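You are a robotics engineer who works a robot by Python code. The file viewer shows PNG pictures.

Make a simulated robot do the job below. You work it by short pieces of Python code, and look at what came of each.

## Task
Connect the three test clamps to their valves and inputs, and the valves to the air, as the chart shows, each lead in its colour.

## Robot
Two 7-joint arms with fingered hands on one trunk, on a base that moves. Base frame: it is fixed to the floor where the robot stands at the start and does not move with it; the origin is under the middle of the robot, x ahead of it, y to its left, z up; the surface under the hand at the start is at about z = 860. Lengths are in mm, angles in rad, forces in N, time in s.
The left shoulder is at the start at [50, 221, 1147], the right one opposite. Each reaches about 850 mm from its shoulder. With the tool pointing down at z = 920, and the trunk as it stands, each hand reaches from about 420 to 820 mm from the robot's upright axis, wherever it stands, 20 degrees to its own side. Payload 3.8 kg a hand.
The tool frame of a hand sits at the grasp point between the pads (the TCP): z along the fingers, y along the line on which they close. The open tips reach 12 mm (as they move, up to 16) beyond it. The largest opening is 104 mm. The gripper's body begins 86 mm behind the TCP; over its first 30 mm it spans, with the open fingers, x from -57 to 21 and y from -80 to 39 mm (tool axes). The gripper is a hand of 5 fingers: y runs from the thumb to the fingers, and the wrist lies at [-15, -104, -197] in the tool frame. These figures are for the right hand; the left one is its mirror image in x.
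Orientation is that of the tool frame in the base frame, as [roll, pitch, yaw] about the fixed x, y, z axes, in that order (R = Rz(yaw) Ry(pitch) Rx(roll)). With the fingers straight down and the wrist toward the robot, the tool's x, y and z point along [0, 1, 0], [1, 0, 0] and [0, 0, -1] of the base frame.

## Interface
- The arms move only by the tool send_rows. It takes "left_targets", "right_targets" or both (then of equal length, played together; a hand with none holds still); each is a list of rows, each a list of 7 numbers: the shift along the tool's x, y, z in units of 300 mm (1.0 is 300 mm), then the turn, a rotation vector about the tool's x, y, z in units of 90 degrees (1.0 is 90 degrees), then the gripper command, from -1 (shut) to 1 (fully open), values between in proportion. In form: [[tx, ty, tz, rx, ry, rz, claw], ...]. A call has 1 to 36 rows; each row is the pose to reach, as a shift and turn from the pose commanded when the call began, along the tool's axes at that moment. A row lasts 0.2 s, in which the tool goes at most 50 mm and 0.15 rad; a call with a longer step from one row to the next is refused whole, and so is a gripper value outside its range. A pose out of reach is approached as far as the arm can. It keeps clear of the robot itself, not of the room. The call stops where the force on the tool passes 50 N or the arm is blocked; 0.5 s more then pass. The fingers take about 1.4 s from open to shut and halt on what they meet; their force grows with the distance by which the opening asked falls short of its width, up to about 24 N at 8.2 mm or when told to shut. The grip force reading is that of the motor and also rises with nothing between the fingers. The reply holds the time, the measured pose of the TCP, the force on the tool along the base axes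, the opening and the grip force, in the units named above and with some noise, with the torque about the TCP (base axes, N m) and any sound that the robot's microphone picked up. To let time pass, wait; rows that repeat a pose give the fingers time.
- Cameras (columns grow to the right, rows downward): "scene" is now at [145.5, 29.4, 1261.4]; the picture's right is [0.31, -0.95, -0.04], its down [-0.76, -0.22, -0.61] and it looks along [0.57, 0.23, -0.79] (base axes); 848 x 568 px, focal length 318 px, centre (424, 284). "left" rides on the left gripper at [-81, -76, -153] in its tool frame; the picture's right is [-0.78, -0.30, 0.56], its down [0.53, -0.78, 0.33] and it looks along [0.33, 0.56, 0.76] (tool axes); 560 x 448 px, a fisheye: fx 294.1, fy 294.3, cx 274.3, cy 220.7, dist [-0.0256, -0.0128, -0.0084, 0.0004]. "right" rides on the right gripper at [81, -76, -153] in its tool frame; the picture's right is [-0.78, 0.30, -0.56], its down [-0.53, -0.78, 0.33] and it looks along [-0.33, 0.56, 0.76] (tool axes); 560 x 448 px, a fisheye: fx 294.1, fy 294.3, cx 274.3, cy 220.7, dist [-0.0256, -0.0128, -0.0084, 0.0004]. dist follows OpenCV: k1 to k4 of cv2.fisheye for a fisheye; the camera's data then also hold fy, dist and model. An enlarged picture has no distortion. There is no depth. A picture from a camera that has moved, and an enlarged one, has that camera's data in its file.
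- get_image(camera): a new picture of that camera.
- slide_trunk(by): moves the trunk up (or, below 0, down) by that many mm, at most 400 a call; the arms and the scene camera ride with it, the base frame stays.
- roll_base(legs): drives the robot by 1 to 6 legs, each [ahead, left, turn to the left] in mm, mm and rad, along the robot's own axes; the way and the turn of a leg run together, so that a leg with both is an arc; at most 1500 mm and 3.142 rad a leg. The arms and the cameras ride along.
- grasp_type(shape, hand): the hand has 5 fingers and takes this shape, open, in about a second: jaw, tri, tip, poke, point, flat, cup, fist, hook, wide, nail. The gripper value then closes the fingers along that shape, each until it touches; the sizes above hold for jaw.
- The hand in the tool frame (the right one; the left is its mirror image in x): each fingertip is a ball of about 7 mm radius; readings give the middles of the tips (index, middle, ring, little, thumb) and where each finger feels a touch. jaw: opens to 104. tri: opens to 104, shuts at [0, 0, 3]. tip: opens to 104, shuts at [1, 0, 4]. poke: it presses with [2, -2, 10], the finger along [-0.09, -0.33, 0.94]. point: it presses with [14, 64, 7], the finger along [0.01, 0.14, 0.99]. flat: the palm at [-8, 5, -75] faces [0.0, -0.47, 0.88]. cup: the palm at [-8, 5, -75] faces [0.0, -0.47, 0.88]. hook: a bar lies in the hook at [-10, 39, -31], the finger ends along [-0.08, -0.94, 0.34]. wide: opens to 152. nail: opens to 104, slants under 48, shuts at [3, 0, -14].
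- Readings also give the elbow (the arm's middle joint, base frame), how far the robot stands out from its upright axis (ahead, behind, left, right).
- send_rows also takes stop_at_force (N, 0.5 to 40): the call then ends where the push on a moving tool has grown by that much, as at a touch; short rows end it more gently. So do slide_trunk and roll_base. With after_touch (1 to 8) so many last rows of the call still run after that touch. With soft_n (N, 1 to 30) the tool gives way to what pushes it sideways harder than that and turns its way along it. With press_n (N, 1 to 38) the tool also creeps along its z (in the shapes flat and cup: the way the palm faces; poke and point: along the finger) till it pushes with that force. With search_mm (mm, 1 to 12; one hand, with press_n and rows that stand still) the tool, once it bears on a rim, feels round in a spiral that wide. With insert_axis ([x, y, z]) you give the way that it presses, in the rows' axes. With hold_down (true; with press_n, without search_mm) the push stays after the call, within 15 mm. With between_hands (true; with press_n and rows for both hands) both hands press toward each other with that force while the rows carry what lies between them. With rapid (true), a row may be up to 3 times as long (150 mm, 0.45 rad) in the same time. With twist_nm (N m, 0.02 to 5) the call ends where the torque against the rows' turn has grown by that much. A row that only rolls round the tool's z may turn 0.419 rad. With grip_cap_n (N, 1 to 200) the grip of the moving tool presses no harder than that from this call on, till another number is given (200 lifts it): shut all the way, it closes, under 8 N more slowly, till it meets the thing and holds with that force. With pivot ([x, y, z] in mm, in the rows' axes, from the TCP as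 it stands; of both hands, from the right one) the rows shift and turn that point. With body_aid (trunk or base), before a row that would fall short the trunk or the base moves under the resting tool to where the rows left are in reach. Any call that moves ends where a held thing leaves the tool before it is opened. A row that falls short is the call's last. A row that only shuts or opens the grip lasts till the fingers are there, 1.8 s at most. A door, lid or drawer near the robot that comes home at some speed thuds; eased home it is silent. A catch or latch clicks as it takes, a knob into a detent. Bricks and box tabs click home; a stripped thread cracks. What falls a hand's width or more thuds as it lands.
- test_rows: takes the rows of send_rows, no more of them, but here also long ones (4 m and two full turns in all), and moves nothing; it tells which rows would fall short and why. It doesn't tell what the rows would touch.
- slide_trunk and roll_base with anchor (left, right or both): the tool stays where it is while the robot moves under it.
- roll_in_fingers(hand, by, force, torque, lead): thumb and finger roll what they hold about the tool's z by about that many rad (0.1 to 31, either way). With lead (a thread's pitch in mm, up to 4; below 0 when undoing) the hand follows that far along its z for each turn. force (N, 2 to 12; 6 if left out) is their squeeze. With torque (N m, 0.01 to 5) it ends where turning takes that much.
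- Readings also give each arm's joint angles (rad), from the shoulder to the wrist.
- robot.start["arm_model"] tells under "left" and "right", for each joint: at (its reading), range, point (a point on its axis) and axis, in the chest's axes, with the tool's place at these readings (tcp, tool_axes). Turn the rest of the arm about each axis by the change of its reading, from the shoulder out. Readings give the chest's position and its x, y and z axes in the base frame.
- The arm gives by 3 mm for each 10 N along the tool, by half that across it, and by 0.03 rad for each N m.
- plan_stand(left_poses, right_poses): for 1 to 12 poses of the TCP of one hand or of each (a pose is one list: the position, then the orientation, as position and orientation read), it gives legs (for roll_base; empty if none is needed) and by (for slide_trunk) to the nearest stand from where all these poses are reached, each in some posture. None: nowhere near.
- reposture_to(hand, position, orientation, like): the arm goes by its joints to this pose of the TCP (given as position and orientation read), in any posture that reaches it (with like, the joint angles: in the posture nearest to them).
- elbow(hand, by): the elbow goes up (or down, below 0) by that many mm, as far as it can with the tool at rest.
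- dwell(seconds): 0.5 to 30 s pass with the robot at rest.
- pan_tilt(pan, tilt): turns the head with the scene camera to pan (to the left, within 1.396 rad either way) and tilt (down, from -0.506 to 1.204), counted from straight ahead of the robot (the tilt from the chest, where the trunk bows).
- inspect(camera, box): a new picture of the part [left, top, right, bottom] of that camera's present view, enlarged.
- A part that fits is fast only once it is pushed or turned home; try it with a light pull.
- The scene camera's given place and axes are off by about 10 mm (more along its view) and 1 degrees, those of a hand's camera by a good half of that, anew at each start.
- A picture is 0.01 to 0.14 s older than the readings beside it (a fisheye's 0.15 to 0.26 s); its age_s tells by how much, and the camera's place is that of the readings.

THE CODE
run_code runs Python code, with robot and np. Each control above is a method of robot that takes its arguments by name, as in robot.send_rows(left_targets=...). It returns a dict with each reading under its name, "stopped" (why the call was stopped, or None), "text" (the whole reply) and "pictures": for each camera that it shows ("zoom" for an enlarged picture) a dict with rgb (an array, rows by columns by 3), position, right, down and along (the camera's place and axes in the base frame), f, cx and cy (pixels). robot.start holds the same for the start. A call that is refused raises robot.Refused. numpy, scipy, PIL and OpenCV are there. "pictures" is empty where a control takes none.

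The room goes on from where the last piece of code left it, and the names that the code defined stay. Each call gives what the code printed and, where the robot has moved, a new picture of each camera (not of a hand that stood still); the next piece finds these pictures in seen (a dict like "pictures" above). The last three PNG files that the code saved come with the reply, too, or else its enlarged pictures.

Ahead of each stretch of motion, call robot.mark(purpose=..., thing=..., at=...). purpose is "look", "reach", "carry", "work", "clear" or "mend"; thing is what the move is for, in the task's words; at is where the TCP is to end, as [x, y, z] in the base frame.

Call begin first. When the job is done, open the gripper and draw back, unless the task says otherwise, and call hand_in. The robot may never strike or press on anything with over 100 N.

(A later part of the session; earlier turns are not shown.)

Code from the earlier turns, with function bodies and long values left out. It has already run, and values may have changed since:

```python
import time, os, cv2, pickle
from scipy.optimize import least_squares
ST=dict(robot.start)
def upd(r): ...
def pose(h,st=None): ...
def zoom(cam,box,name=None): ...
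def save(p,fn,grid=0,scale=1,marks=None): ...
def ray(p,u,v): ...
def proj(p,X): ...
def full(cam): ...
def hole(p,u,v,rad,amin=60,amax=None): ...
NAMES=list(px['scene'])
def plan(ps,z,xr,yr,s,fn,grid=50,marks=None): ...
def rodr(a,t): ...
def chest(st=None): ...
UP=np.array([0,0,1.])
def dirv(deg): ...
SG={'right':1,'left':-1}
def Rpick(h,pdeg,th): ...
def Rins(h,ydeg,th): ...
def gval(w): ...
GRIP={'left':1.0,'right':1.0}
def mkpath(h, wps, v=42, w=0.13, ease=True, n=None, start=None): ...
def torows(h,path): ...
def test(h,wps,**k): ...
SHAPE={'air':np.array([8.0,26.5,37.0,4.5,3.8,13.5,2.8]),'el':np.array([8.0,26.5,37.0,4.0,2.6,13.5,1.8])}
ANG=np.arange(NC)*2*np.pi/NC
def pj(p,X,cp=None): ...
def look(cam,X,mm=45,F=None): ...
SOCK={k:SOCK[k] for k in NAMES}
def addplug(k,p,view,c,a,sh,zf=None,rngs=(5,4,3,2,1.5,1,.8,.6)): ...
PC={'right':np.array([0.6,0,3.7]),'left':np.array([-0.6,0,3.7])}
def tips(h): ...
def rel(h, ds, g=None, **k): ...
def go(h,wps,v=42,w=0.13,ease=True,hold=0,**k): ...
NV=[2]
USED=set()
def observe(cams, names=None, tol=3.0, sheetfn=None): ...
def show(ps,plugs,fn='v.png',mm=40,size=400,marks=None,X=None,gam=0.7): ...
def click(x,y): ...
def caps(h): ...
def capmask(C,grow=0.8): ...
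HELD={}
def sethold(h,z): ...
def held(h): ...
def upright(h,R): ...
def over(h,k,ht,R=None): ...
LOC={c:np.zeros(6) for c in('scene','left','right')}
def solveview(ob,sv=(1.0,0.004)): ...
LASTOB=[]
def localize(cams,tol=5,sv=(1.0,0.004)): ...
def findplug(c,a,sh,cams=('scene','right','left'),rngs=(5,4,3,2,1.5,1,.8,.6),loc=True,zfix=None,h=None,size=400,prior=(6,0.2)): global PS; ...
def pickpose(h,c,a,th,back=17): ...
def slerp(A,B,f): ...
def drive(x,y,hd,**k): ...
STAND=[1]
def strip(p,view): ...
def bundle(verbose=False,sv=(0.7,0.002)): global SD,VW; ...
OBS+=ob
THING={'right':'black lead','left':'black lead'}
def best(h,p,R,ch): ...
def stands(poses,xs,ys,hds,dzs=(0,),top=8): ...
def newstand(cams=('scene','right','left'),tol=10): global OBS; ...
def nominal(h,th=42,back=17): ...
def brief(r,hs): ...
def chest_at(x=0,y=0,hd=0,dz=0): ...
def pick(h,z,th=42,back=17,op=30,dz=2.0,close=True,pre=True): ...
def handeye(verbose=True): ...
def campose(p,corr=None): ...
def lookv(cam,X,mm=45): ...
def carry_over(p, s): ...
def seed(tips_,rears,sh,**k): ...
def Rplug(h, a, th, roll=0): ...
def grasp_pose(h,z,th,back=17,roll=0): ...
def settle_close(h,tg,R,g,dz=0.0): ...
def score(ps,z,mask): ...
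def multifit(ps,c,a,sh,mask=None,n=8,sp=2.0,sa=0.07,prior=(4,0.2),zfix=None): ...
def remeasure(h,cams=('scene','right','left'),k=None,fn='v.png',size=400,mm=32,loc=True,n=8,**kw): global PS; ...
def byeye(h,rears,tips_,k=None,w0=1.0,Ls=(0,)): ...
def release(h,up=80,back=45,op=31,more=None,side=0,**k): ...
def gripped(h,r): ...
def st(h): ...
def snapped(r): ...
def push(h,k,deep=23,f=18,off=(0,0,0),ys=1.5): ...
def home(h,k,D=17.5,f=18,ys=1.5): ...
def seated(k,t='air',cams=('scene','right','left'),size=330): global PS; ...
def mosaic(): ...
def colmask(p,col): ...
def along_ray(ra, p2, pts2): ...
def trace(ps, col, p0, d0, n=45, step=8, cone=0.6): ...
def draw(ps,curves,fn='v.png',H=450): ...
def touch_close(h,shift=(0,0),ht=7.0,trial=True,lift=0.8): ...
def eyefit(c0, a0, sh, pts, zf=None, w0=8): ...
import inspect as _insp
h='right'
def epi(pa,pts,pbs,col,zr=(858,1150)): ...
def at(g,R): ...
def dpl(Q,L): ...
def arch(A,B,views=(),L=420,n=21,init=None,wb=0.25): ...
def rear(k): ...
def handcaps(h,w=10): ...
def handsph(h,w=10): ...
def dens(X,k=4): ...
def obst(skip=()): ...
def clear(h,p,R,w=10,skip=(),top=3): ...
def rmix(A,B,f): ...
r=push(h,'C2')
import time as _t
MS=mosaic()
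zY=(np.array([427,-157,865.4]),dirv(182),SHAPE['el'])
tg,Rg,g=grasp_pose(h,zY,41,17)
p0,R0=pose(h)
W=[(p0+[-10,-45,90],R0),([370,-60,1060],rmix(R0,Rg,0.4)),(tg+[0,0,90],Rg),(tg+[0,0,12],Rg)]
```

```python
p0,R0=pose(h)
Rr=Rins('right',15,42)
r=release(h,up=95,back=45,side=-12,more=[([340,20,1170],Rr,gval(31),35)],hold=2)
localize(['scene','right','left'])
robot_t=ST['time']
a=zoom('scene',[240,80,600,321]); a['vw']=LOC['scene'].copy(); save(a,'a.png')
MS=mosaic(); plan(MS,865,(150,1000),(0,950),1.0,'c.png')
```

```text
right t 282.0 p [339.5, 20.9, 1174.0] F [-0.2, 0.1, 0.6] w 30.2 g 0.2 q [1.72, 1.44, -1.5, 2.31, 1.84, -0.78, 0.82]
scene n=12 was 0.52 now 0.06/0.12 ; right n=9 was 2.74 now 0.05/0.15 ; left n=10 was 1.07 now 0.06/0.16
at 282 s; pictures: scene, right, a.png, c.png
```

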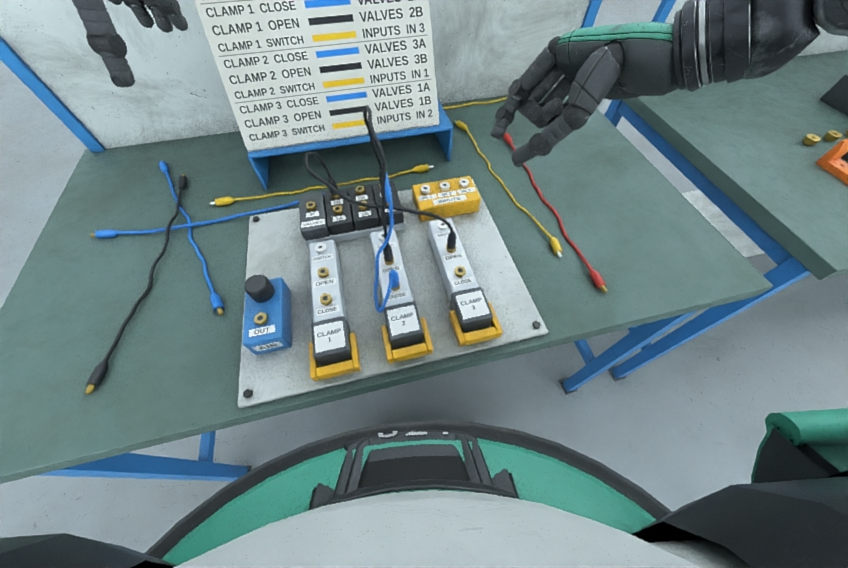

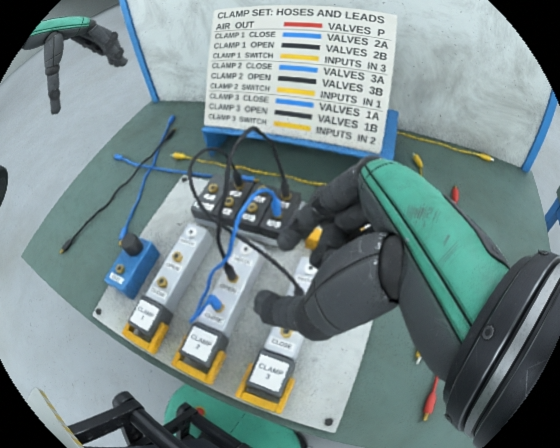

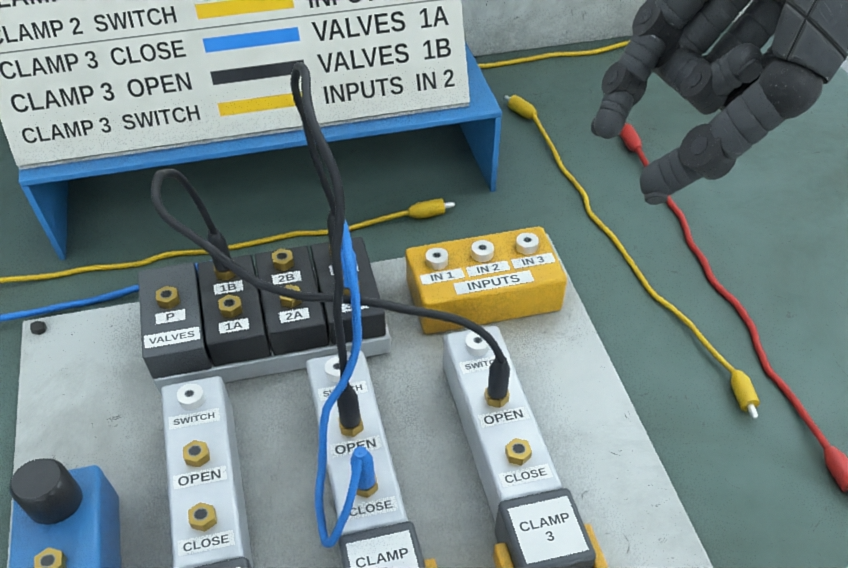

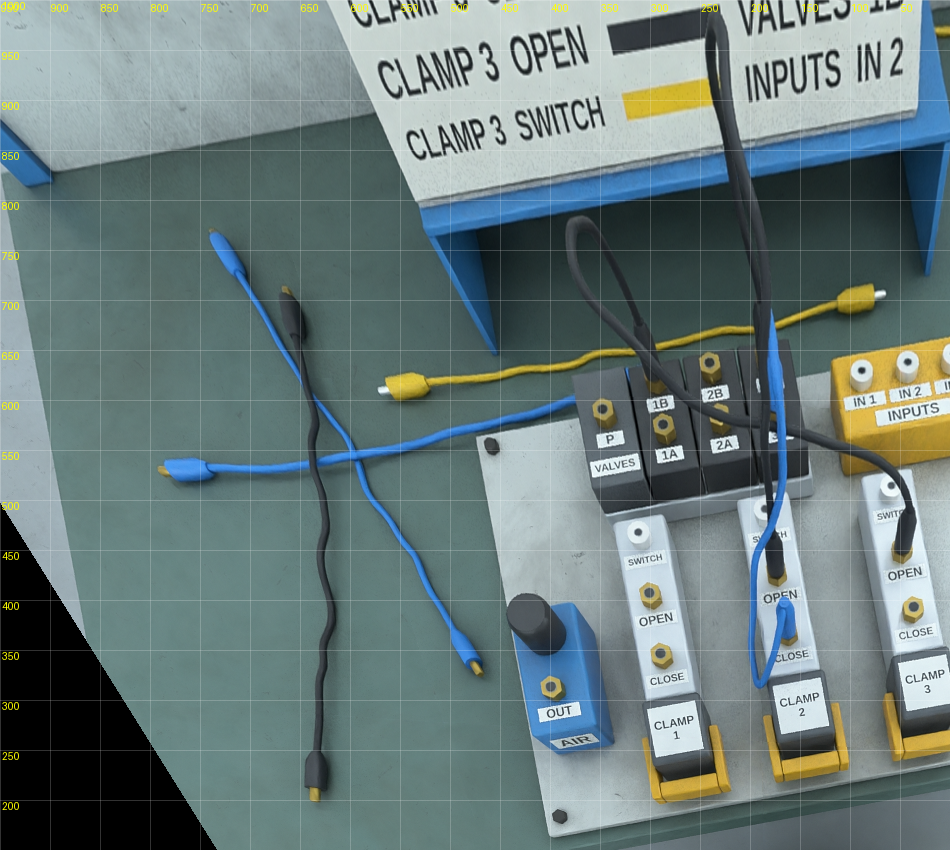

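```python
def clk(): print('clock',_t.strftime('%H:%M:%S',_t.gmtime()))
clk()
ARCH={}
def inspose(h,k,yd,th=42,ht=-13):
    R=Rins(h,yd,th); s,c=np.sin(np.radians(th)),np.cos(np.radians(th)); a=np.array([-SG[h]*s,0,c]); return SOCK[k]+[0,0,ht]-R@(PC[h]+30*a),R
for hh,k,yds in (('right','2B',(35,45,55,65)),('left','2B',(-15,-25,-35,-45)),('right','O1',(0,20,40)),('left','O1',(-20,0,20))):
    for yd in yds: print(hh,k,yd,clear(hh,*inspose(hh,k,yd),skip=(k,)))
zK=(np.array([703,663,865.4]),dirv(15),SHAPE['air'])
PP={'pickK':('left',)+grasp_pose('left',zK,41)[:2],'2Br':('right',)+inspose('right','2B',50),'2Bl':('left',)+inspose('left','2B',-30),'O1l':('left',)+inspose('left','O1',0),'O1r':('right',)+inspose('right','O1',15),
    'air':('right',np.array([430,500,1050.]),Rins('right',25,42)),'top':('left',np.array([440,500,1490.]),Rpick('left',-10,10))}
for b_ in ((0,340,0),(10,380,-10),(-10,430,-5)):
    ch=chest_at(*b_,100); print(b_,{k:round(float(best(v[0],v[1],v[2],ch)[0]),2) for k,v in PP.items()})
clk()
```

```text
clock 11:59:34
right 2B 35 {'3A': ('t', 3), '3B': ('t', 7), 'nut2A': ('t', 26)}
right 2B 45 {'3B': ('t', 0), '3A': ('t', 7), 'nut2A': ('t', 27)}
right 2B 55 {'3B': ('t', -6), '3A': ('t', 14), 'nut3B': ('t', 25)}
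right 2B 65 {'3B': ('t', -10), '3A': ('t', 22), 'nut3B': ('t', 23)}
left 2B -15 {'1B': ('t', 7), 'nut2A': ('t', 26), '3B': ('i', 29)}
left 2B -25 {'1B': ('t', 0), 'nut2A': ('t', 27), '3B': ('i', 27)}
left 2B -35 {'1B': ('t', -6), 'nut1B': ('t', 25), '3B': ('i', 25)}
left 2B -45 {'1B': ('t', -10), '3B': ('i', 22), 'nut1B': ('t', 23)}
right O1 0 {'O2': ('k', 13), 'nutC1': ('t', 25), 'C2': ('p', 30)}
right O1 20 {'O2': ('p', 21), 'nutS1': ('i', 29), 'nutC1': ('t', 29)}
right O1 40 {'nutS1': ('i', 29), 'nutC1': ('t', 34), 'O2': ('p', 39)}
left O1 -20 {'nutS1': ('i', 29), 'nutC1': ('t', 34), 'nutOUT': ('t', 63)}
left O1 0 {'nutS1': ('i', 28), 'nutC1': ('t', 29), 'nutOUT': ('t', 63)}
left O1 20 {'nutC1': ('t', 25), 'nutS1': ('i', 31), 'nutOUT': ('k', 57)}
(0, 340, 0) {'pickK': 0.45, '2Br': -1.0, '2Bl': 0.6, 'O1l': 0.29, 'O1r': 0.32, 'air': 0.71, 'top': 0.5}
(10, 380, -10) {'pickK': 0.64, '2Br': -1.0, '2Bl': 0.82, 'O1l': 0.23, 'O1r': 0.42, 'air': 0.74, 'top': 0.37}
(-10, 430, -5) {'pickK': 0.58, '2Br': -1.0, '2Bl': 0.45, 'O1l': 0.44, 'O1r': 0.46, 'air': 0.68, 'top': 0.45}
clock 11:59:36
at 282 s; pictures: none, as the robot has not moved
```

```python
clk(); THING['left']='black lead'; THING['right']='black lead'
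robot.mark(purpose='reach',thing='black lead',at=[687,659,868])
r=drive(5,380,-6); clk()
r=upd(robot.grasp_type(shape='tip',hand='left')); GRIP['left']=1.0; clk()
newstand(('scene','right','left')); clk()
z=findplug(zK[0],zK[1],SHAPE['air'],cams=('scene','left'),zfix=865.4,rngs=(8,6,4,3,2,1.5,1,.8,.6),prior=(10,0.3),loc=False); clk()
print(pose('left'),ST['left_joint angles'])
```

```text
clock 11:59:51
base [-1.3, 342.0, -0.087] took 6.6 stopped in leg 1: the robot was blocked (the scanner: something stands in the base's way); the commanded pose is now the measured one None
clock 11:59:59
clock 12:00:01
[('scene', 12), ('right', 6), ('left', 6)]
scene [ 0.23  9.36 -6.87] [-0.58  0.21  0.34]
left [2.81 1.94 8.32] [-0.28 -0.28  0.27]
right [-3.47  5.44  2.  ] [-0.02 -0.12 -0.35]
O2 [389.6  169.66 918.15] plug z 865.3109582149413 stands {0: [0.15, 0.3, -0.0], 1: [0.05, -2.63, -0.05], 2: [0.29, -0.07, -0.01], 3: [-0.12, -0.83, -0.03], 4: [0.66, -0.48, 0.02], 5: [-2.24, -0.19, -0.02], 6: [-0.21, -0.45, 0.04], 7: [0.56, -0.3, -0.0], 8: [0.0, 0.0, 0.0]}
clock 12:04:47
face [694.78 659.33 866.05] axis [0.99 0.17 0.03] deg 9.7 [(130, 0.27), (158, 0.11)]
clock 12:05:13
(array([ 469.6,  533.2, 1238.7]), array([[ 0.09,  1.  , -0.  ],
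       [ 1.  , -0.09, -0.  ],
       [-0.  , -0.  , -1.  ]])) [1.152, 0.806, -0.421, 2.046, 1.014, -1.997, 0.695]
at 289 s; pictures: scene, right, left, v.png
```

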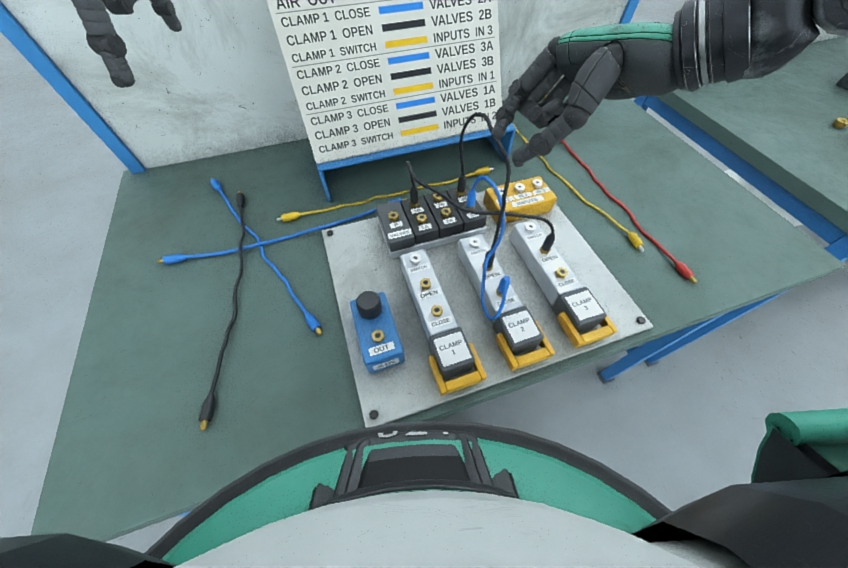

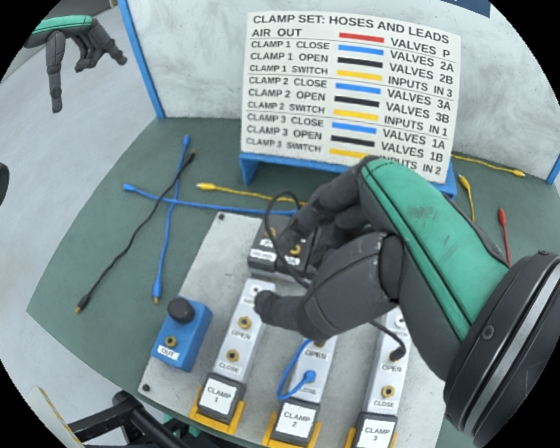

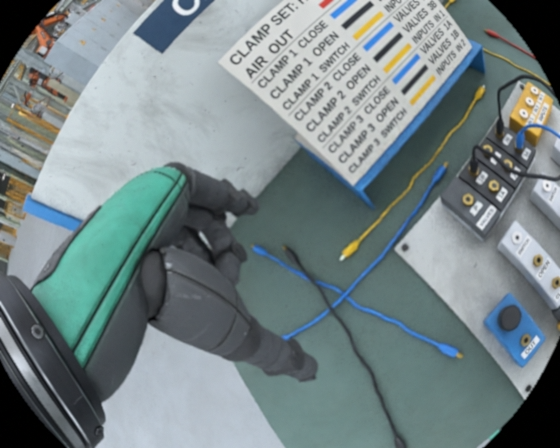

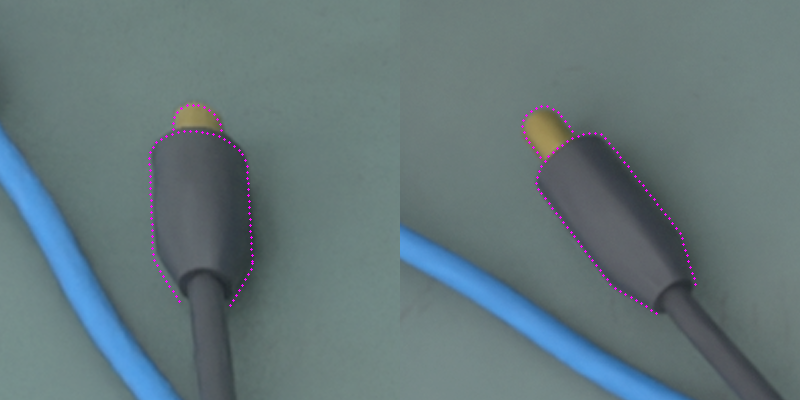

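```python
t0=_t.time(); F=full('scene'); t1=_t.time(); q=zoom('scene',[350,170,620,351]); t2=_t.time(); q2=zoom('left',[300,150,380,230]); t3=_t.time(); F2=full('left'); print(t1-t0,t2-t1,t3-t2,_t.time()-t3)
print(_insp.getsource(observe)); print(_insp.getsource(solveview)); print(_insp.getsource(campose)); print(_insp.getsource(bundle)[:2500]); print(len(OBS))
import os; print(os.cpu_count())
```

```text
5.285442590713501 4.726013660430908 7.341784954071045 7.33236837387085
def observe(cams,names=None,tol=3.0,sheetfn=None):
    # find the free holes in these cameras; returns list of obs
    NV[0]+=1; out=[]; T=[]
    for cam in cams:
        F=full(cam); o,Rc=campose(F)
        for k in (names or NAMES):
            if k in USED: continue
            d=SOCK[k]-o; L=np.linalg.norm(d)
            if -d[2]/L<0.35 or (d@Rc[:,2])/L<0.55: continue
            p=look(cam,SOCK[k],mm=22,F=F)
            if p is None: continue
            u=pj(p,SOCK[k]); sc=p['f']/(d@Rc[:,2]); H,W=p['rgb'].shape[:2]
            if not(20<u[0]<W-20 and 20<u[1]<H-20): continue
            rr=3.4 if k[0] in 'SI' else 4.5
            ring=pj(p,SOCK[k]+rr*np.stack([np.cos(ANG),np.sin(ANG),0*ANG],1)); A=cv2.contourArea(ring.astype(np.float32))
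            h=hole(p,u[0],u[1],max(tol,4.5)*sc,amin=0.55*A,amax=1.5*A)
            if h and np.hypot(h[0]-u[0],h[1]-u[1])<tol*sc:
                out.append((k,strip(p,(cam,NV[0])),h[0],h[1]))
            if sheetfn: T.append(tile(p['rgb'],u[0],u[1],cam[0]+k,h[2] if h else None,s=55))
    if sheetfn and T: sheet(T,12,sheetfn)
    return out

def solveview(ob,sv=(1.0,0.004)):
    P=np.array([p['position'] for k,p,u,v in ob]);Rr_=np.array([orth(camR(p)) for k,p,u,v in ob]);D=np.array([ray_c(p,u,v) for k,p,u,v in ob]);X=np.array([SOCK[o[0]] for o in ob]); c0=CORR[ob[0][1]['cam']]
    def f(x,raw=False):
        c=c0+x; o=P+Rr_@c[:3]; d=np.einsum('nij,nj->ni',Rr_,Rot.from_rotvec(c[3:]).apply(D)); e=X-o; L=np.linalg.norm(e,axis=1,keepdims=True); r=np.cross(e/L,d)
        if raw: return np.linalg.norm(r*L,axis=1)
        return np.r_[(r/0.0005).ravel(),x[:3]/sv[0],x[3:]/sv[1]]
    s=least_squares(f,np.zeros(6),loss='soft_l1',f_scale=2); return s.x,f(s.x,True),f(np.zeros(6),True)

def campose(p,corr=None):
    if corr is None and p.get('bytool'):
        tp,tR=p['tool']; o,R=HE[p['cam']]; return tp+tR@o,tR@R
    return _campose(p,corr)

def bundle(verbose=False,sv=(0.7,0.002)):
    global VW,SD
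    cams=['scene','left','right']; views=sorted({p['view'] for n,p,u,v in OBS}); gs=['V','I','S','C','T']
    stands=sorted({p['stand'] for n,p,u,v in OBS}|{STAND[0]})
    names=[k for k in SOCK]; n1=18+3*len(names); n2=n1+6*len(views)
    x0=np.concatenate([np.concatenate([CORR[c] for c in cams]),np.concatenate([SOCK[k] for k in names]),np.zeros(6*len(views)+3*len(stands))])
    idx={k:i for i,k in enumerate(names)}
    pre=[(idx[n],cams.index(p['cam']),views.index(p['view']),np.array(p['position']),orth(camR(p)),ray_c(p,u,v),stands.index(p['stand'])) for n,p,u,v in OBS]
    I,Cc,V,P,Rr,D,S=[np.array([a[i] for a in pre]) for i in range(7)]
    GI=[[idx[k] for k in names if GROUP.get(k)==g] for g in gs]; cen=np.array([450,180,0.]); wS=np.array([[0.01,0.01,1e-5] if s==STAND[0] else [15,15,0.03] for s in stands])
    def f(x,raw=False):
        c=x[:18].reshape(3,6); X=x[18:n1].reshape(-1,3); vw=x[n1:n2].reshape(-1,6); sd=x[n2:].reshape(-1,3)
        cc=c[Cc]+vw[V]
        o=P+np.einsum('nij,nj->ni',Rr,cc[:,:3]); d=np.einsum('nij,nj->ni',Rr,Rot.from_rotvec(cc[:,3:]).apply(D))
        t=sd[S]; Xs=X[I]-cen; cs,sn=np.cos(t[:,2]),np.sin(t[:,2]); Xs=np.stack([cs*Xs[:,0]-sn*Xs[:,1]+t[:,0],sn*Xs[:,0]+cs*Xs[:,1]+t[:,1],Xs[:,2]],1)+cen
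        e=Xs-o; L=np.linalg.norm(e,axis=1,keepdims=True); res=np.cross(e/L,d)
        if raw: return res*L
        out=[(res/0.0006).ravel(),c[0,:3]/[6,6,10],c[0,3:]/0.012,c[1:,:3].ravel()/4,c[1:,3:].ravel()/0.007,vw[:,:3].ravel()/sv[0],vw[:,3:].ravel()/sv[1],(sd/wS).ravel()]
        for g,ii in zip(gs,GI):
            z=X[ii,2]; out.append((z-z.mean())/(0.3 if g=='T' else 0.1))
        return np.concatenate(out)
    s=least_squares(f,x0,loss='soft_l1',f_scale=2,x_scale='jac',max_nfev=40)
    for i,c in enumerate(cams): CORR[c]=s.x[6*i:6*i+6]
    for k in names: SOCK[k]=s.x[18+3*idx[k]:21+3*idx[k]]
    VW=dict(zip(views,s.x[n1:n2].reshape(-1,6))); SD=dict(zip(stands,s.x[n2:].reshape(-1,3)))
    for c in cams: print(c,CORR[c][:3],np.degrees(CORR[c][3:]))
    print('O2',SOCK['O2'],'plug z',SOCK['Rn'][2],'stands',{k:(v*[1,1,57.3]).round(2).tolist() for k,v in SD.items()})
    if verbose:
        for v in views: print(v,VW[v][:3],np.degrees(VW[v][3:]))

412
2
at 289 s; pictures: 3433_zoom.png, 3434_zoom.png
```

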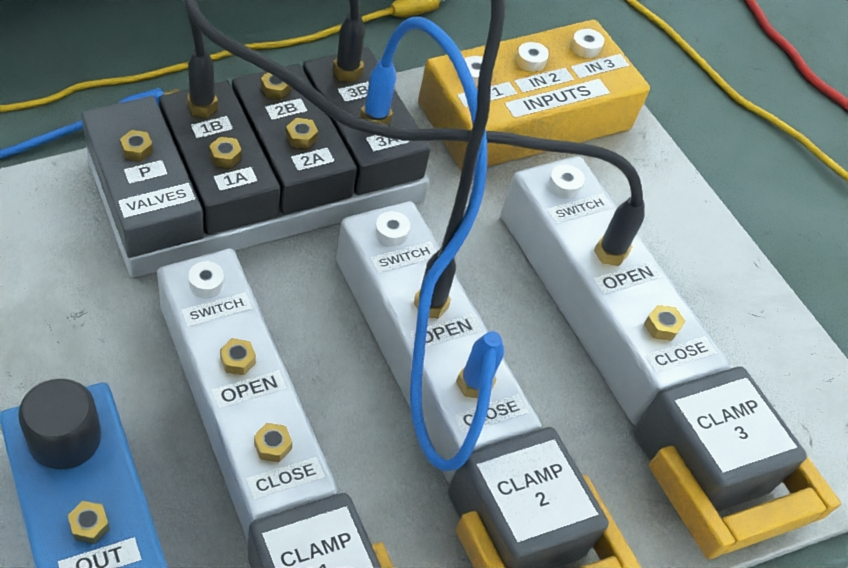

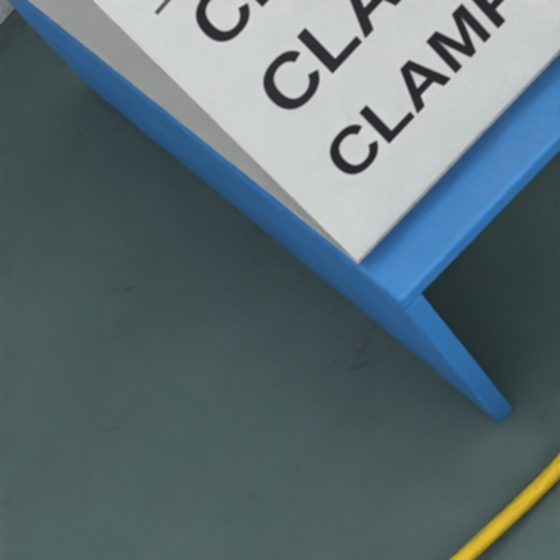

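```python
clk()
print({k:(np.round(v,2) if k!='rgb' else 0) for k,v in F2.items() if k not in('tool','cam','model','file')} )
print(list(r['pictures'].keys()))
_F0={}
def carrier(cam): return chest() if cam=='scene' else pose(cam)
def remember(F):
    cam=F['cam']; p,R=carrier(cam); _F0[cam]=(dict(F),R.T@(np.array(F['position'])-p),[R.T@np.array(F[k]) for k in('right','down','along')])
def fake(cam):
    F,o,ax=_F0[cam]; p,R=carrier(cam); G=dict(F); G['position']=p+R@o
    for k,v in zip(('right','down','along'),ax): G[k]=R@v
    if cam!='scene': G['tool']=pose(cam)
    return G
remember(F); remember(F2); remember(full('right'))
def look(cam,X,mm=45,F=None):
    F=fake(cam); u,v=proj(F,X); o,_=campose(F); w=mm/np.linalg.norm(X-o)*F['f']
    W,H=(848,568) if cam=='scene' else (560,448)
    if not(0<u<W and 0<v<H) or (X-o)@np.array(F['along'])<0: return None
    if cam=='scene': w=max(w*1.3,47); wx,wy=w*1.49,w
    else: wx=wy=max(w,36)
    wx=min(wx,W/2);wy=min(wy,H/2)
    l=min(max(u-wx,0),W-2*wx); t=min(max(v-wy,0),H-2*wy)
    return zoom(cam,[l,t,l+2*wx,t+2*wy])
WIDE={}
def observe(cams,names=None,tol=3.0,near=None):
    NV[0]+=1; out=[]
    for cam in cams:
        F=fake(cam); o,Rc=campose(F); W,H=(848,568) if cam=='scene' else (560,448); ks=[];U=[]
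        for k in (names or NAMES):
            if k in USED: continue
            d=SOCK[k]-o; L=np.linalg.norm(d)
            if -d[2]/L<0.35 or (d@Rc[:,2])/L<0.55: continue
            u=np.array(proj(F,SOCK[k]),float)
            if 5<u[0]<W-5 and 5<u[1]<H-5: ks.append(k); U.append(u)
        if len(ks)<2: continue
        U=np.array(U); mx=np.array([300,201]) if cam=='scene' else np.array([230,230])
        while len(ks)>2 and ((U.max(0)-U.min(0)+24)>mx).any():
            c=U.mean(0) if near is None else np.array(proj(F,np.array(near,float)),float); j=np.abs((U-c)/mx).max(1).argmax(); U=np.delete(U,j,0); ks.pop(j)
        c=(U.max(0)+U.min(0))/2; s=max(((U.max(0)-U.min(0)+24)/mx).max(),0.45); hw=np.minimum(mx*s/2,[W/2,H/2]); l=np.clip(c-hw,0,[W-2*hw[0],H-2*hw[1]])
        p=zoom(cam,[l[0],l[1],l[0]+2*hw[0],l[1]+2*hw[1]]); WIDE[cam]=p; Hh,Ww=p['rgb'].shape[:2]; o,Rc=campose(p)
        for k in (names or NAMES):
            if k in USED: continue
            d=SOCK[k]-o
            if d@Rc[:,2]<50 or -d[2]/np.linalg.norm(d)<0.35: continue
            u=pj(p,SOCK[k]); sc=p['f']/(d@Rc[:,2])
            if not(12<u[0]<Ww-12 and 12<u[1]<Hh-12): continue
            rr=3.4 if k[0] in 'SI' else 4.5
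            ring=pj(p,SOCK[k]+rr*np.stack([np.cos(ANG),np.sin(ANG),0*ANG],1)); A=cv2.contourArea(ring.astype(np.float32))
            try: hh_=hole(p,u[0],u[1],max(tol,4.5)*sc,amin=0.5*A,amax=1.6*A)
            except Exception as e: hh_=None
            if hh_ and np.hypot(hh_[0]-u[0],hh_[1]-u[1])<tol*sc: out.append((k,strip(p,(cam,NV[0])),hh_[0],hh_[1]))
    return out
def localize(cams,tol=5,sv=(1.0,0.004),near=None):
    ob=observe(cams,tol=tol,near=near); LASTOB[:]=ob; txt=[]
    for cam in cams:
        o=[x for x in ob if x[1]['cam']==cam]; LOC[cam]=np.zeros(6)
        if len(o)>=2:
            LOC[cam],e,e0=solveview(o,sv); txt.append(f'{cam} n={len(o)} was {np.median(e0):.2f} now {np.median(e):.2f}/{e.max():.2f}')
        else: txt.append(f'{cam} n={len(o)}')
        if cam in WIDE: WIDE[cam]['vw']=LOC[cam].copy()
    print(' ; '.join(txt))
def newstand(cams=('scene',),tol=10):
    STAND[0]+=1
    ob=observe(list(cams),tol=tol); X=np.array([SOCK[o[0]] for o in ob]); Rs=[ray(o[1],o[2],o[3]) for o in ob]; O=np.array([q[0] for q in Rs]); D=np.array([q[1] for q in Rs]); cen=np.array([450,180,0.])
    T=lambda x,X:(X-cen)@rodr(UP,x[2]).T+cen+[x[0],x[1],0]
    s=least_squares(lambda x:np.r_[np.cross(T(x,X)-O,D).ravel()/0.5,x[2]/0.01],np.zeros(3),loss='soft_l1')
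    for k in SOCK: SOCK[k]=T(s.x,SOCK[k])
    print('stand shift',s.x*[1,1,57.3],'n',len(ob),'res',np.median(np.linalg.norm(np.cross(T(s.x,X)-O,D),axis=1)).round(2))
clk(); localize(['scene','right','left']); clk()
```

```text
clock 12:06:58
{'position': array([ 386.2,  458.4, 1390.7]), 'right': array([-0.37, -0.75, -0.55]), 'down': array([-0.73,  0.6 , -0.33]), 'along': array([ 0.58,  0.28, -0.76]), 'f': np.float64(294.1), 'cx': np.float64(274.3), 'cy': np.float64(220.7), 'fy': np.float64(294.3), 'dist': array([-0.03, -0.01, -0.01,  0.  ]), 'age_s': np.float64(0.22), 'rgb': 0}
[]
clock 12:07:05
scene n=12 was 0.12 now 0.12/0.22 ; right n=4 was 0.21 now 0.07/0.10 ; left n=8 was 0.62 now 0.16/0.25
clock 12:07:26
at 289 s; pictures: 3437_zoom.png, 3438_zoom.png, 3439_zoom.png
```

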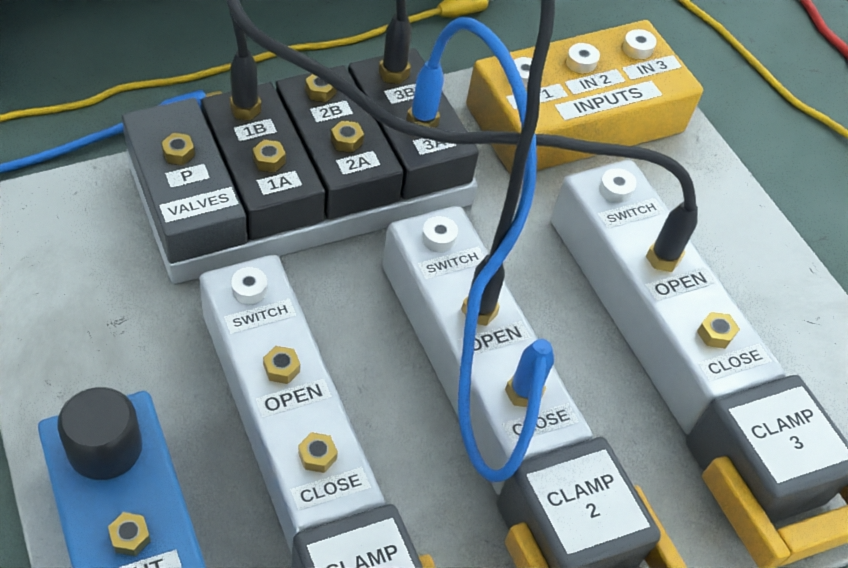

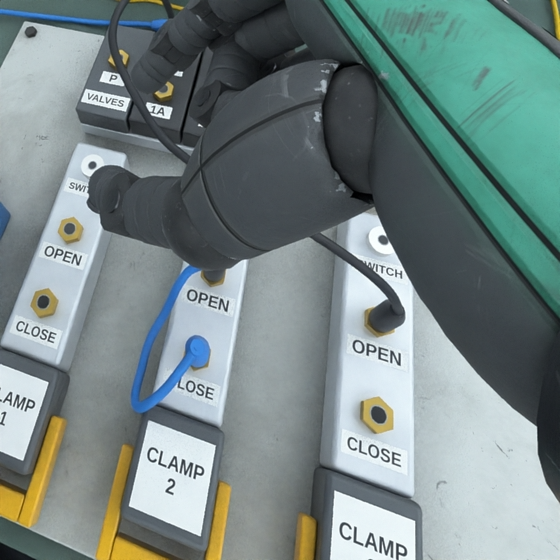

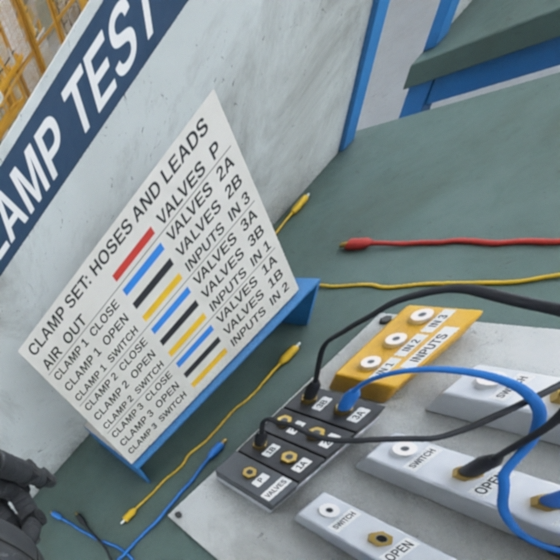

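```python
clk(); h='left'
zK=(np.r_[z[0][:2],865.4],dirv(10),SHAPE['air'])
tg,Rg,g=grasp_pose(h,zK,40,17); p0,R0=pose(h)
W=[(tg+[-50,-20,150],rmix(R0,Rg,0.8),gval(40)),(tg+[-6,0,45],Rg,gval(25),30),(tg+[0,0,9],Rg,gval(25),14)]
tx=test(h,W); print(tx[:300])
if tx.startswith('every'):
    robot.mark(purpose='reach',thing='black lead',at=tg.tolist())
    r=go(h,W,hold=2,grip_cap_n=200); clk()
    LOC['left']=np.zeros(6)
    z=findplug(zK[0],zK[1],SHAPE['air'],cams=('scene','left'),h=h,zfix=865.4,loc=False); print(tips(h).mean(0),z[0]-17*z[1]); st(h)
clk()
```

```text
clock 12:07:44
every row is in reach
left fingertips at the last pose, as now bent (base frame): [[688.0, 601.0, 875.0], [649.0, 653.0, 912.0], [652.0, 658.0, 929.0], [655.0, 661.0, 941.0], [667.0, 714.0, 876.0]]
left t 293.6 p [676.2, 655.8, 876.4] F [0.0, 0.2, -0.2] w 23.1 g 0.1 q [0.62, 0.76, -0.55, 1.04, 1.74, -0.62, -2.13]
    {'stops so far': 1}
  err [ 0.57 -0.16 -0.84] [-0.08 -0.09 -0.14]
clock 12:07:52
face [696.36 660.03 868.09] axis [0.98 0.18 0.08] deg 10.7 [(40, 0.35), (69, 0.13)]
[678.54 656.71 874.28] [679.71 656.9  866.75]
  tips [0.3, 19.3, 3.8] [-0.4, -20.3, 2.7]
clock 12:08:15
at 294 s; pictures: scene, left, v.png
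```

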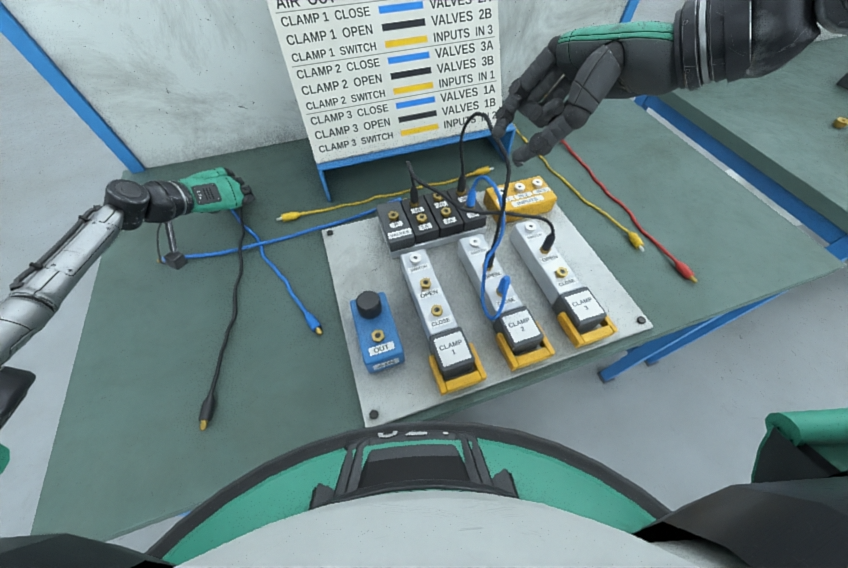

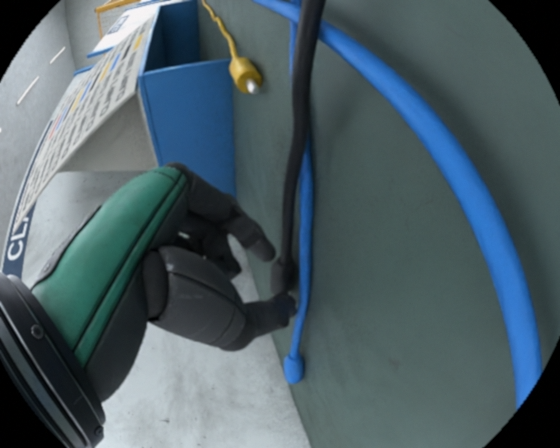

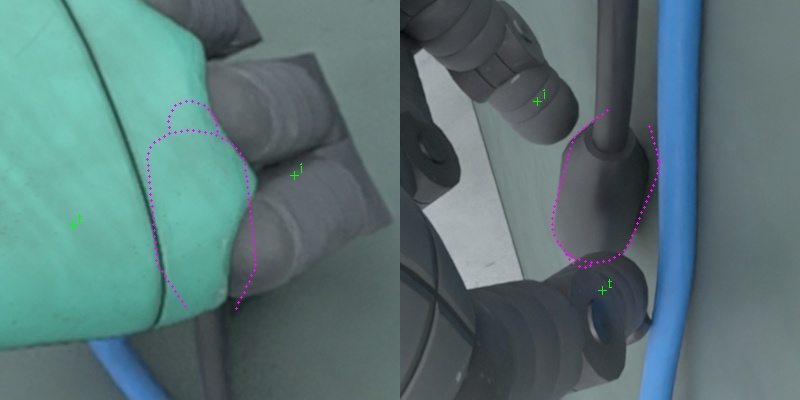

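```python
clk()
def touch_close(h,shift=(0,0),ht=7.0,trial=True,lift=0.7,cap=17):
    s=np.r_[shift[:2],0]; ds=[d for d in (ht-7,ht-5,ht-3,ht-1.5,ht-0.5,ht+0.5,ht+1.3,ht+2.1,ht+2.9) if d>0]
    r=rel(h,[s-[0,0,d] for d in ds],stop_at_force=2.0); print('  tips at',tips(h).mean(0))
    if not (r['stopped'] or r.get(h+'_touch')): print('no touch'); lift=0
    r=rel(h,[[0,0,lift]]*3,g=[GRIP[h],-1,-1],grip_cap_n=cap); st(h)
    if trial and r.get(h+'_touch'):
        robot.mark(purpose='carry',thing=THING[h],at=(pose(h)[0]+[0,0,16]).tolist())
        r=rel(h,[[0,0,d] for d in (2,6,12,16,16)],g=-1); st(h)
    return r
r=touch_close(h,(0.3,0),ht=8.0)
HELD[h]=nominal(h,40,17)+(SHAPE['air'],)
z=remeasure(h,cams=('left',),loc=False,n=3); clk()
```

```text
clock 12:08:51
left t 295.1 p [676.5, 655.5, 874.1] F [-0.5, -0.2, -0.2] w 23.2 g 0.2 q [0.62, 0.75, -0.54, 1.04, 1.74, -0.62, -2.14]
   STOPPED: stopped in row 5 (left hand): the force on the tool changed by as much as was asked; the commanded pose now lies on the row's line, as far along as the tool got {'stops so far': 1}
  tips at [679.09 656.71 872.25]
left t 297.0 p [676.6, 655.3, 874.2] F [0.1, 1.2, 0.7] w 8.1 g 14.6 q [0.62, 0.75, -0.54, 1.04, 1.74, -0.62, -2.14]
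    {'left_touch': [[-1.8, 6.9, 4.1], None, None, None, [-1.5, -9.8, 3.8]], 'stops so far': 1}
  tips [-1.1, 10.0, 4.5] [-0.4, -13.7, 2.7]
left t 298.4 p [676.7, 654.0, 890.3] F [0.1, 0.4, -0.4] w 9.9 g 7.6 q [0.62, 0.78, -0.55, 1.09, 1.72, -0.63, -2.08]
    {'left_touch': [[-1.4, 5.9, 5.2], None, None, None, [-2.3, -10.3, 3.8]], 'stops so far': 1}
  tips [-1.1, 10.0, 4.5] [-0.1, -14.6, 2.9]
scores [(19, 0.0), (15, 20.8), (15, 20.9)]
tool face [ 7.43 -7.09 16.12] axis [ 0.65 -0.09  0.76] | base axis [0.96 0.26 0.01] fit [(53, 0.1)]
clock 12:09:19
at 299 s; pictures: scene, left, v.png
```

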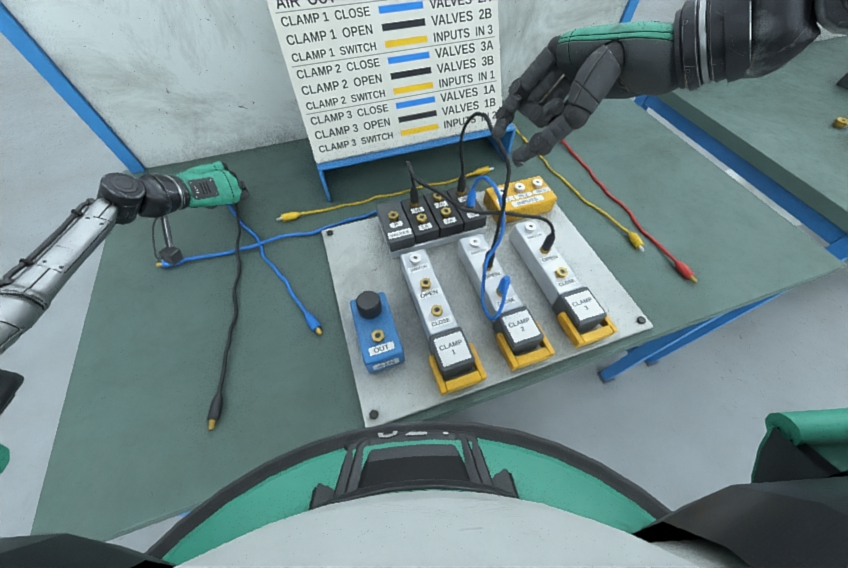

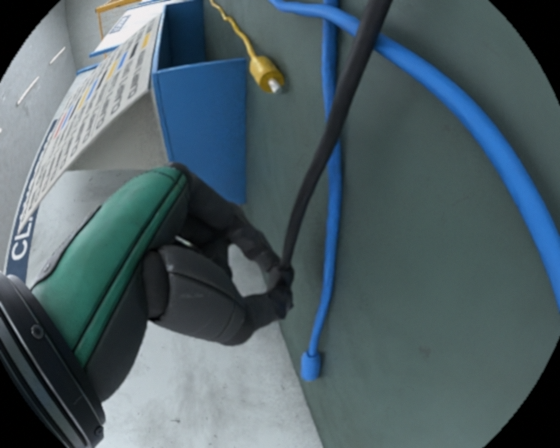

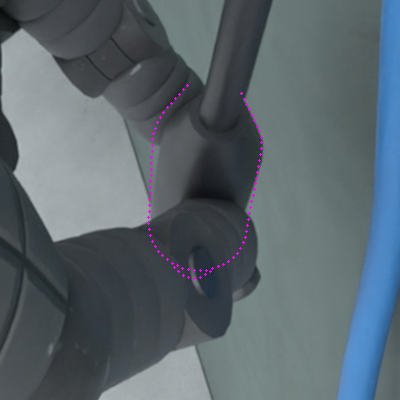

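```python
clk()
robot.mark(purpose='mend',thing='black lead',at=(pose(h)[0]-[0,0,21]).tolist())
r=rel(h,[[0,0,-d] for d in (5,11,15,16)],g=-1); 
r=rel(h,[[0,0,-d] for d in (0,1.2,2.4,3.6,4.6,5.4)],g=gval(19),stop_at_force=4); print(tips(h).mean(0)); st(h)
r=rel(h,[[0,0,0.3]]*2,g=-1,grip_cap_n=17); st(h); print(tips(h).mean(0))
z=remeasure(h,cams=('left',),loc=False,n=3); clk()
```

```text
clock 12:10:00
left t 299.8 p [676.3, 655.1, 873.5] F [-0.3, 0.0, 0.6] w 10.0 g 7.5 q [0.62, 0.74, -0.53, 1.04, 1.74, -0.62, -2.14]
    {'left_touch': [[-1.8, 6.5, 3.7], None, None, None, [-1.9, -10.1, 3.7]], 'stops so far': 1}
left t 302.5 p [677.0, 655.2, 871.2] F [0.6, 0.3, 1.9] w 21.8 g 0.1 q [0.62, 0.74, -0.53, 1.02, 1.74, -0.63, -2.15]
   STOPPED: stopped in row 6 (left hand): the force on the tool changed by as much as was asked; the commanded pose now lies on the row's line, as far along as the tool got {'stops so far': 1}
[679.7  656.48 869.57]
  tips [0.0, 16.7, 3.4] [1.2, -18.3, 3.1]
left t 303.8 p [677.9, 654.3, 871.0] F [1.6, 0.1, 4.8] w 11.3 g 15.6 q [0.62, 0.73, -0.53, 1.02, 1.74, -0.63, -2.16]
    {'left_touch': [[-2.3, 9.6, 5.8], None, None, None, [-0.4, -7.1, 2.5]], 'stops so far': 1}
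  tips [-1.4, 13.3, 3.8] [0.3, -12.3, 2.0]
[679.83 654.13 868.72]
scores [(24, 0.0), (19, 31.5), (3, 42.0)]
tool face [32.08 -1.6  48.38] axis [ 0.73 -0.65  0.21] | base axis [0.51 0.75 0.42] fit [(43, 0.06)]
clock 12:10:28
at 304 s; pictures: scene, left, v.png
```

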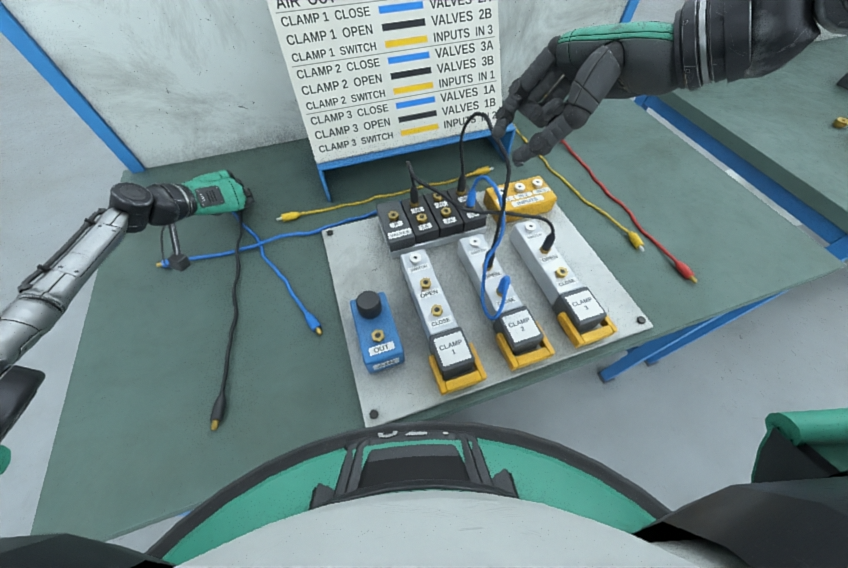

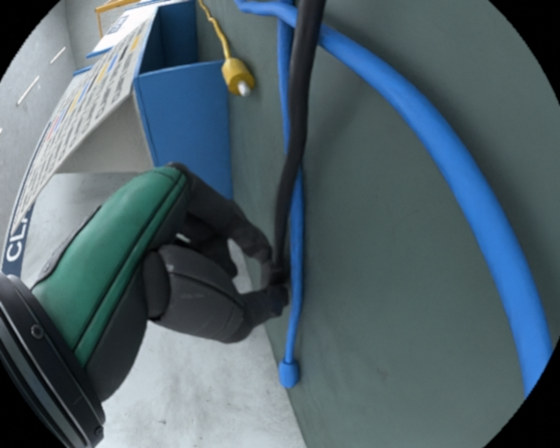

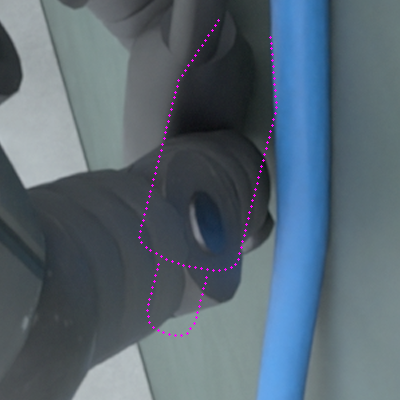

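```python
clk()
HELD['left']=nominal('left',40,17)+(SHAPE['air'],)
def paths2(Wl,Wr,hold=0,**k):
    Pl=mkpath('left',Wl,**k) if Wl else []; Pr=mkpath('right',Wr,**k) if Wr else []
    return Pl,Pr
def go2(Wl,Wr,hold=0,delay=(0,0),sync=False,v=42,w=0.13,dry=False,**k):
    Pl,Pr=paths2(Wl,Wr,v=v,w=w); P={'left':Pl,'right':Pr}
    for hh,dl in zip(('left','right'),delay): P[hh]=[pose(hh)+(GRIP[hh],)]*dl+P[hh]
    n=max(len(P['left']),len(P['right']))
    if sync:
        for hh,Wh,dl in zip(('left','right'),(Wl,Wr),delay):
            if len(P[hh])<n-1: P[hh]=[pose(hh)+(GRIP[hh],)]*dl+mkpath(hh,Wh,v=v,w=w,n=n-dl)
    for hh in P: P[hh]+=[P[hh][-1]]*(n+hold-len(P[hh]))
    if dry:
        idx=[int(round(i)) for i in np.linspace(0,n-1,min(n,36))]
        tx=robot.test_rows(**{hh+'_targets':torows(hh,[P[hh][i] for i in idx]) for hh in P})['text']; print(n,'rows',tx.split('fingertips')[0][:420]); return P,tx.startswith('every')
    for i in range(0,n+hold,36):
        r=upd(robot.send_rows(**{hh+'_targets':torows(hh,P[hh][i:i+36]) for hh in P},**k))
        for hh in P: GRIP[hh]=P[hh][i:i+36][-1][2]
        if r['stopped']: break
    brief(r,['left','right']); return r
p0,R0=pose('left'); Rt=Rpick('left',-30,-12); Ra=Rins('right',25,42)
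Wl=[(p0+[-8,-2,55],R0,-1,22),([575,630,1130],rmix(R0,Rt,0.35),-1,38),([490,590,1320],rmix(R0,Rt,0.75),-1,35),([452,560,1440],Rt,-1,25),([445,550,1540],Rt,-1,22)]
Wr=[([440,420,1120],Ra,gval(45),25)]
P,ok=go2(Wl,Wr,delay=(0,6),sync=True,dry=True)
if ok:
    robot.mark(purpose='carry',thing='black lead',at=[445,550,1540])
    r=rel('left',[[0,0,d] for d in (2,6,13,22)],g=-1); st('left')
    if r['left_grip_force']>12:
        r=go2(Wl,Wr,delay=(0,6),sync=True,hold=2); st('left')
clk()
```

```text
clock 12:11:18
26 rows every row is in reach
left 
left t 305.9 p [676.1, 655.1, 892.2] F [0.6, -0.3, 0.6] w 11.2 g 7.0 q [0.62, 0.78, -0.54, 1.1, 1.7, -0.63, -2.06]
    {'left_touch': [[-0.2, 8.0, 3.3], None, None, None, [-0.8, -7.0, 3.0]], 'stops so far': 1}
  tips [-1.4, 13.3, 3.8] [-0.1, -13.5, 3.3]
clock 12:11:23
at 306 s; pictures: scene, left
```

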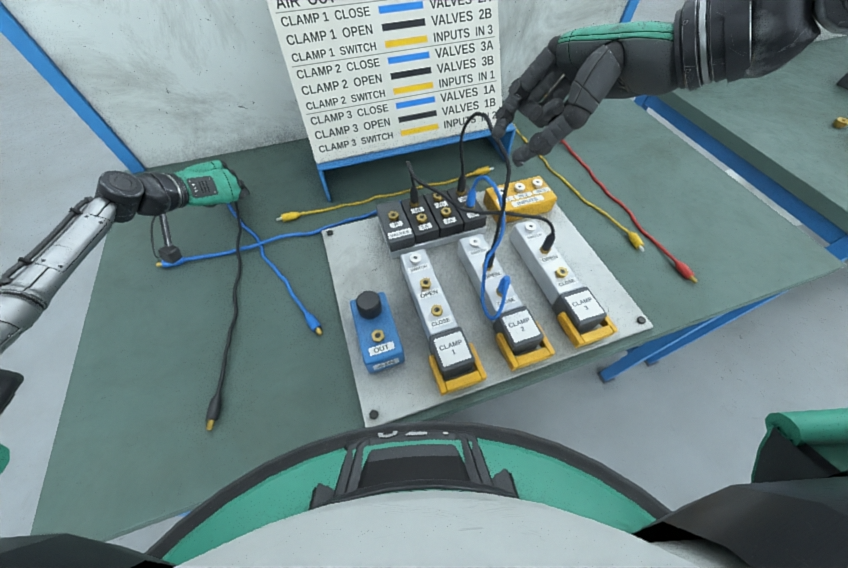

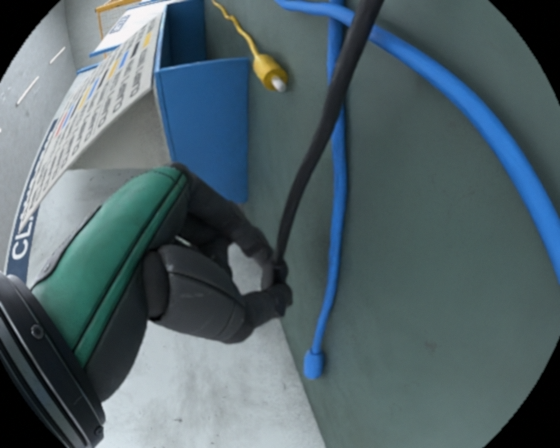

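```python
r=rel('left',[[0,0,d] for d in (3,7,12,18)],g=[-0.9,-0.9,-1,-1],grip_cap_n=19); st('left')
```

```text
left t 307.4 p [676.2, 654.3, 910.6] F [-0.1, 0.2, -0.6] w 10.8 g 8.8 q [0.63, 0.81, -0.55, 1.15, 1.68, -0.64, -2.0]
    {'left_touch': [[-0.5, 8.5, 3.4], None, None, None, [-1.5, -8.1, 2.4]], 'stops so far': 1}
  tips [-1.4, 13.3, 3.8] [-0.1, -13.5, 3.3]
at 307 s; pictures: scene, left
```

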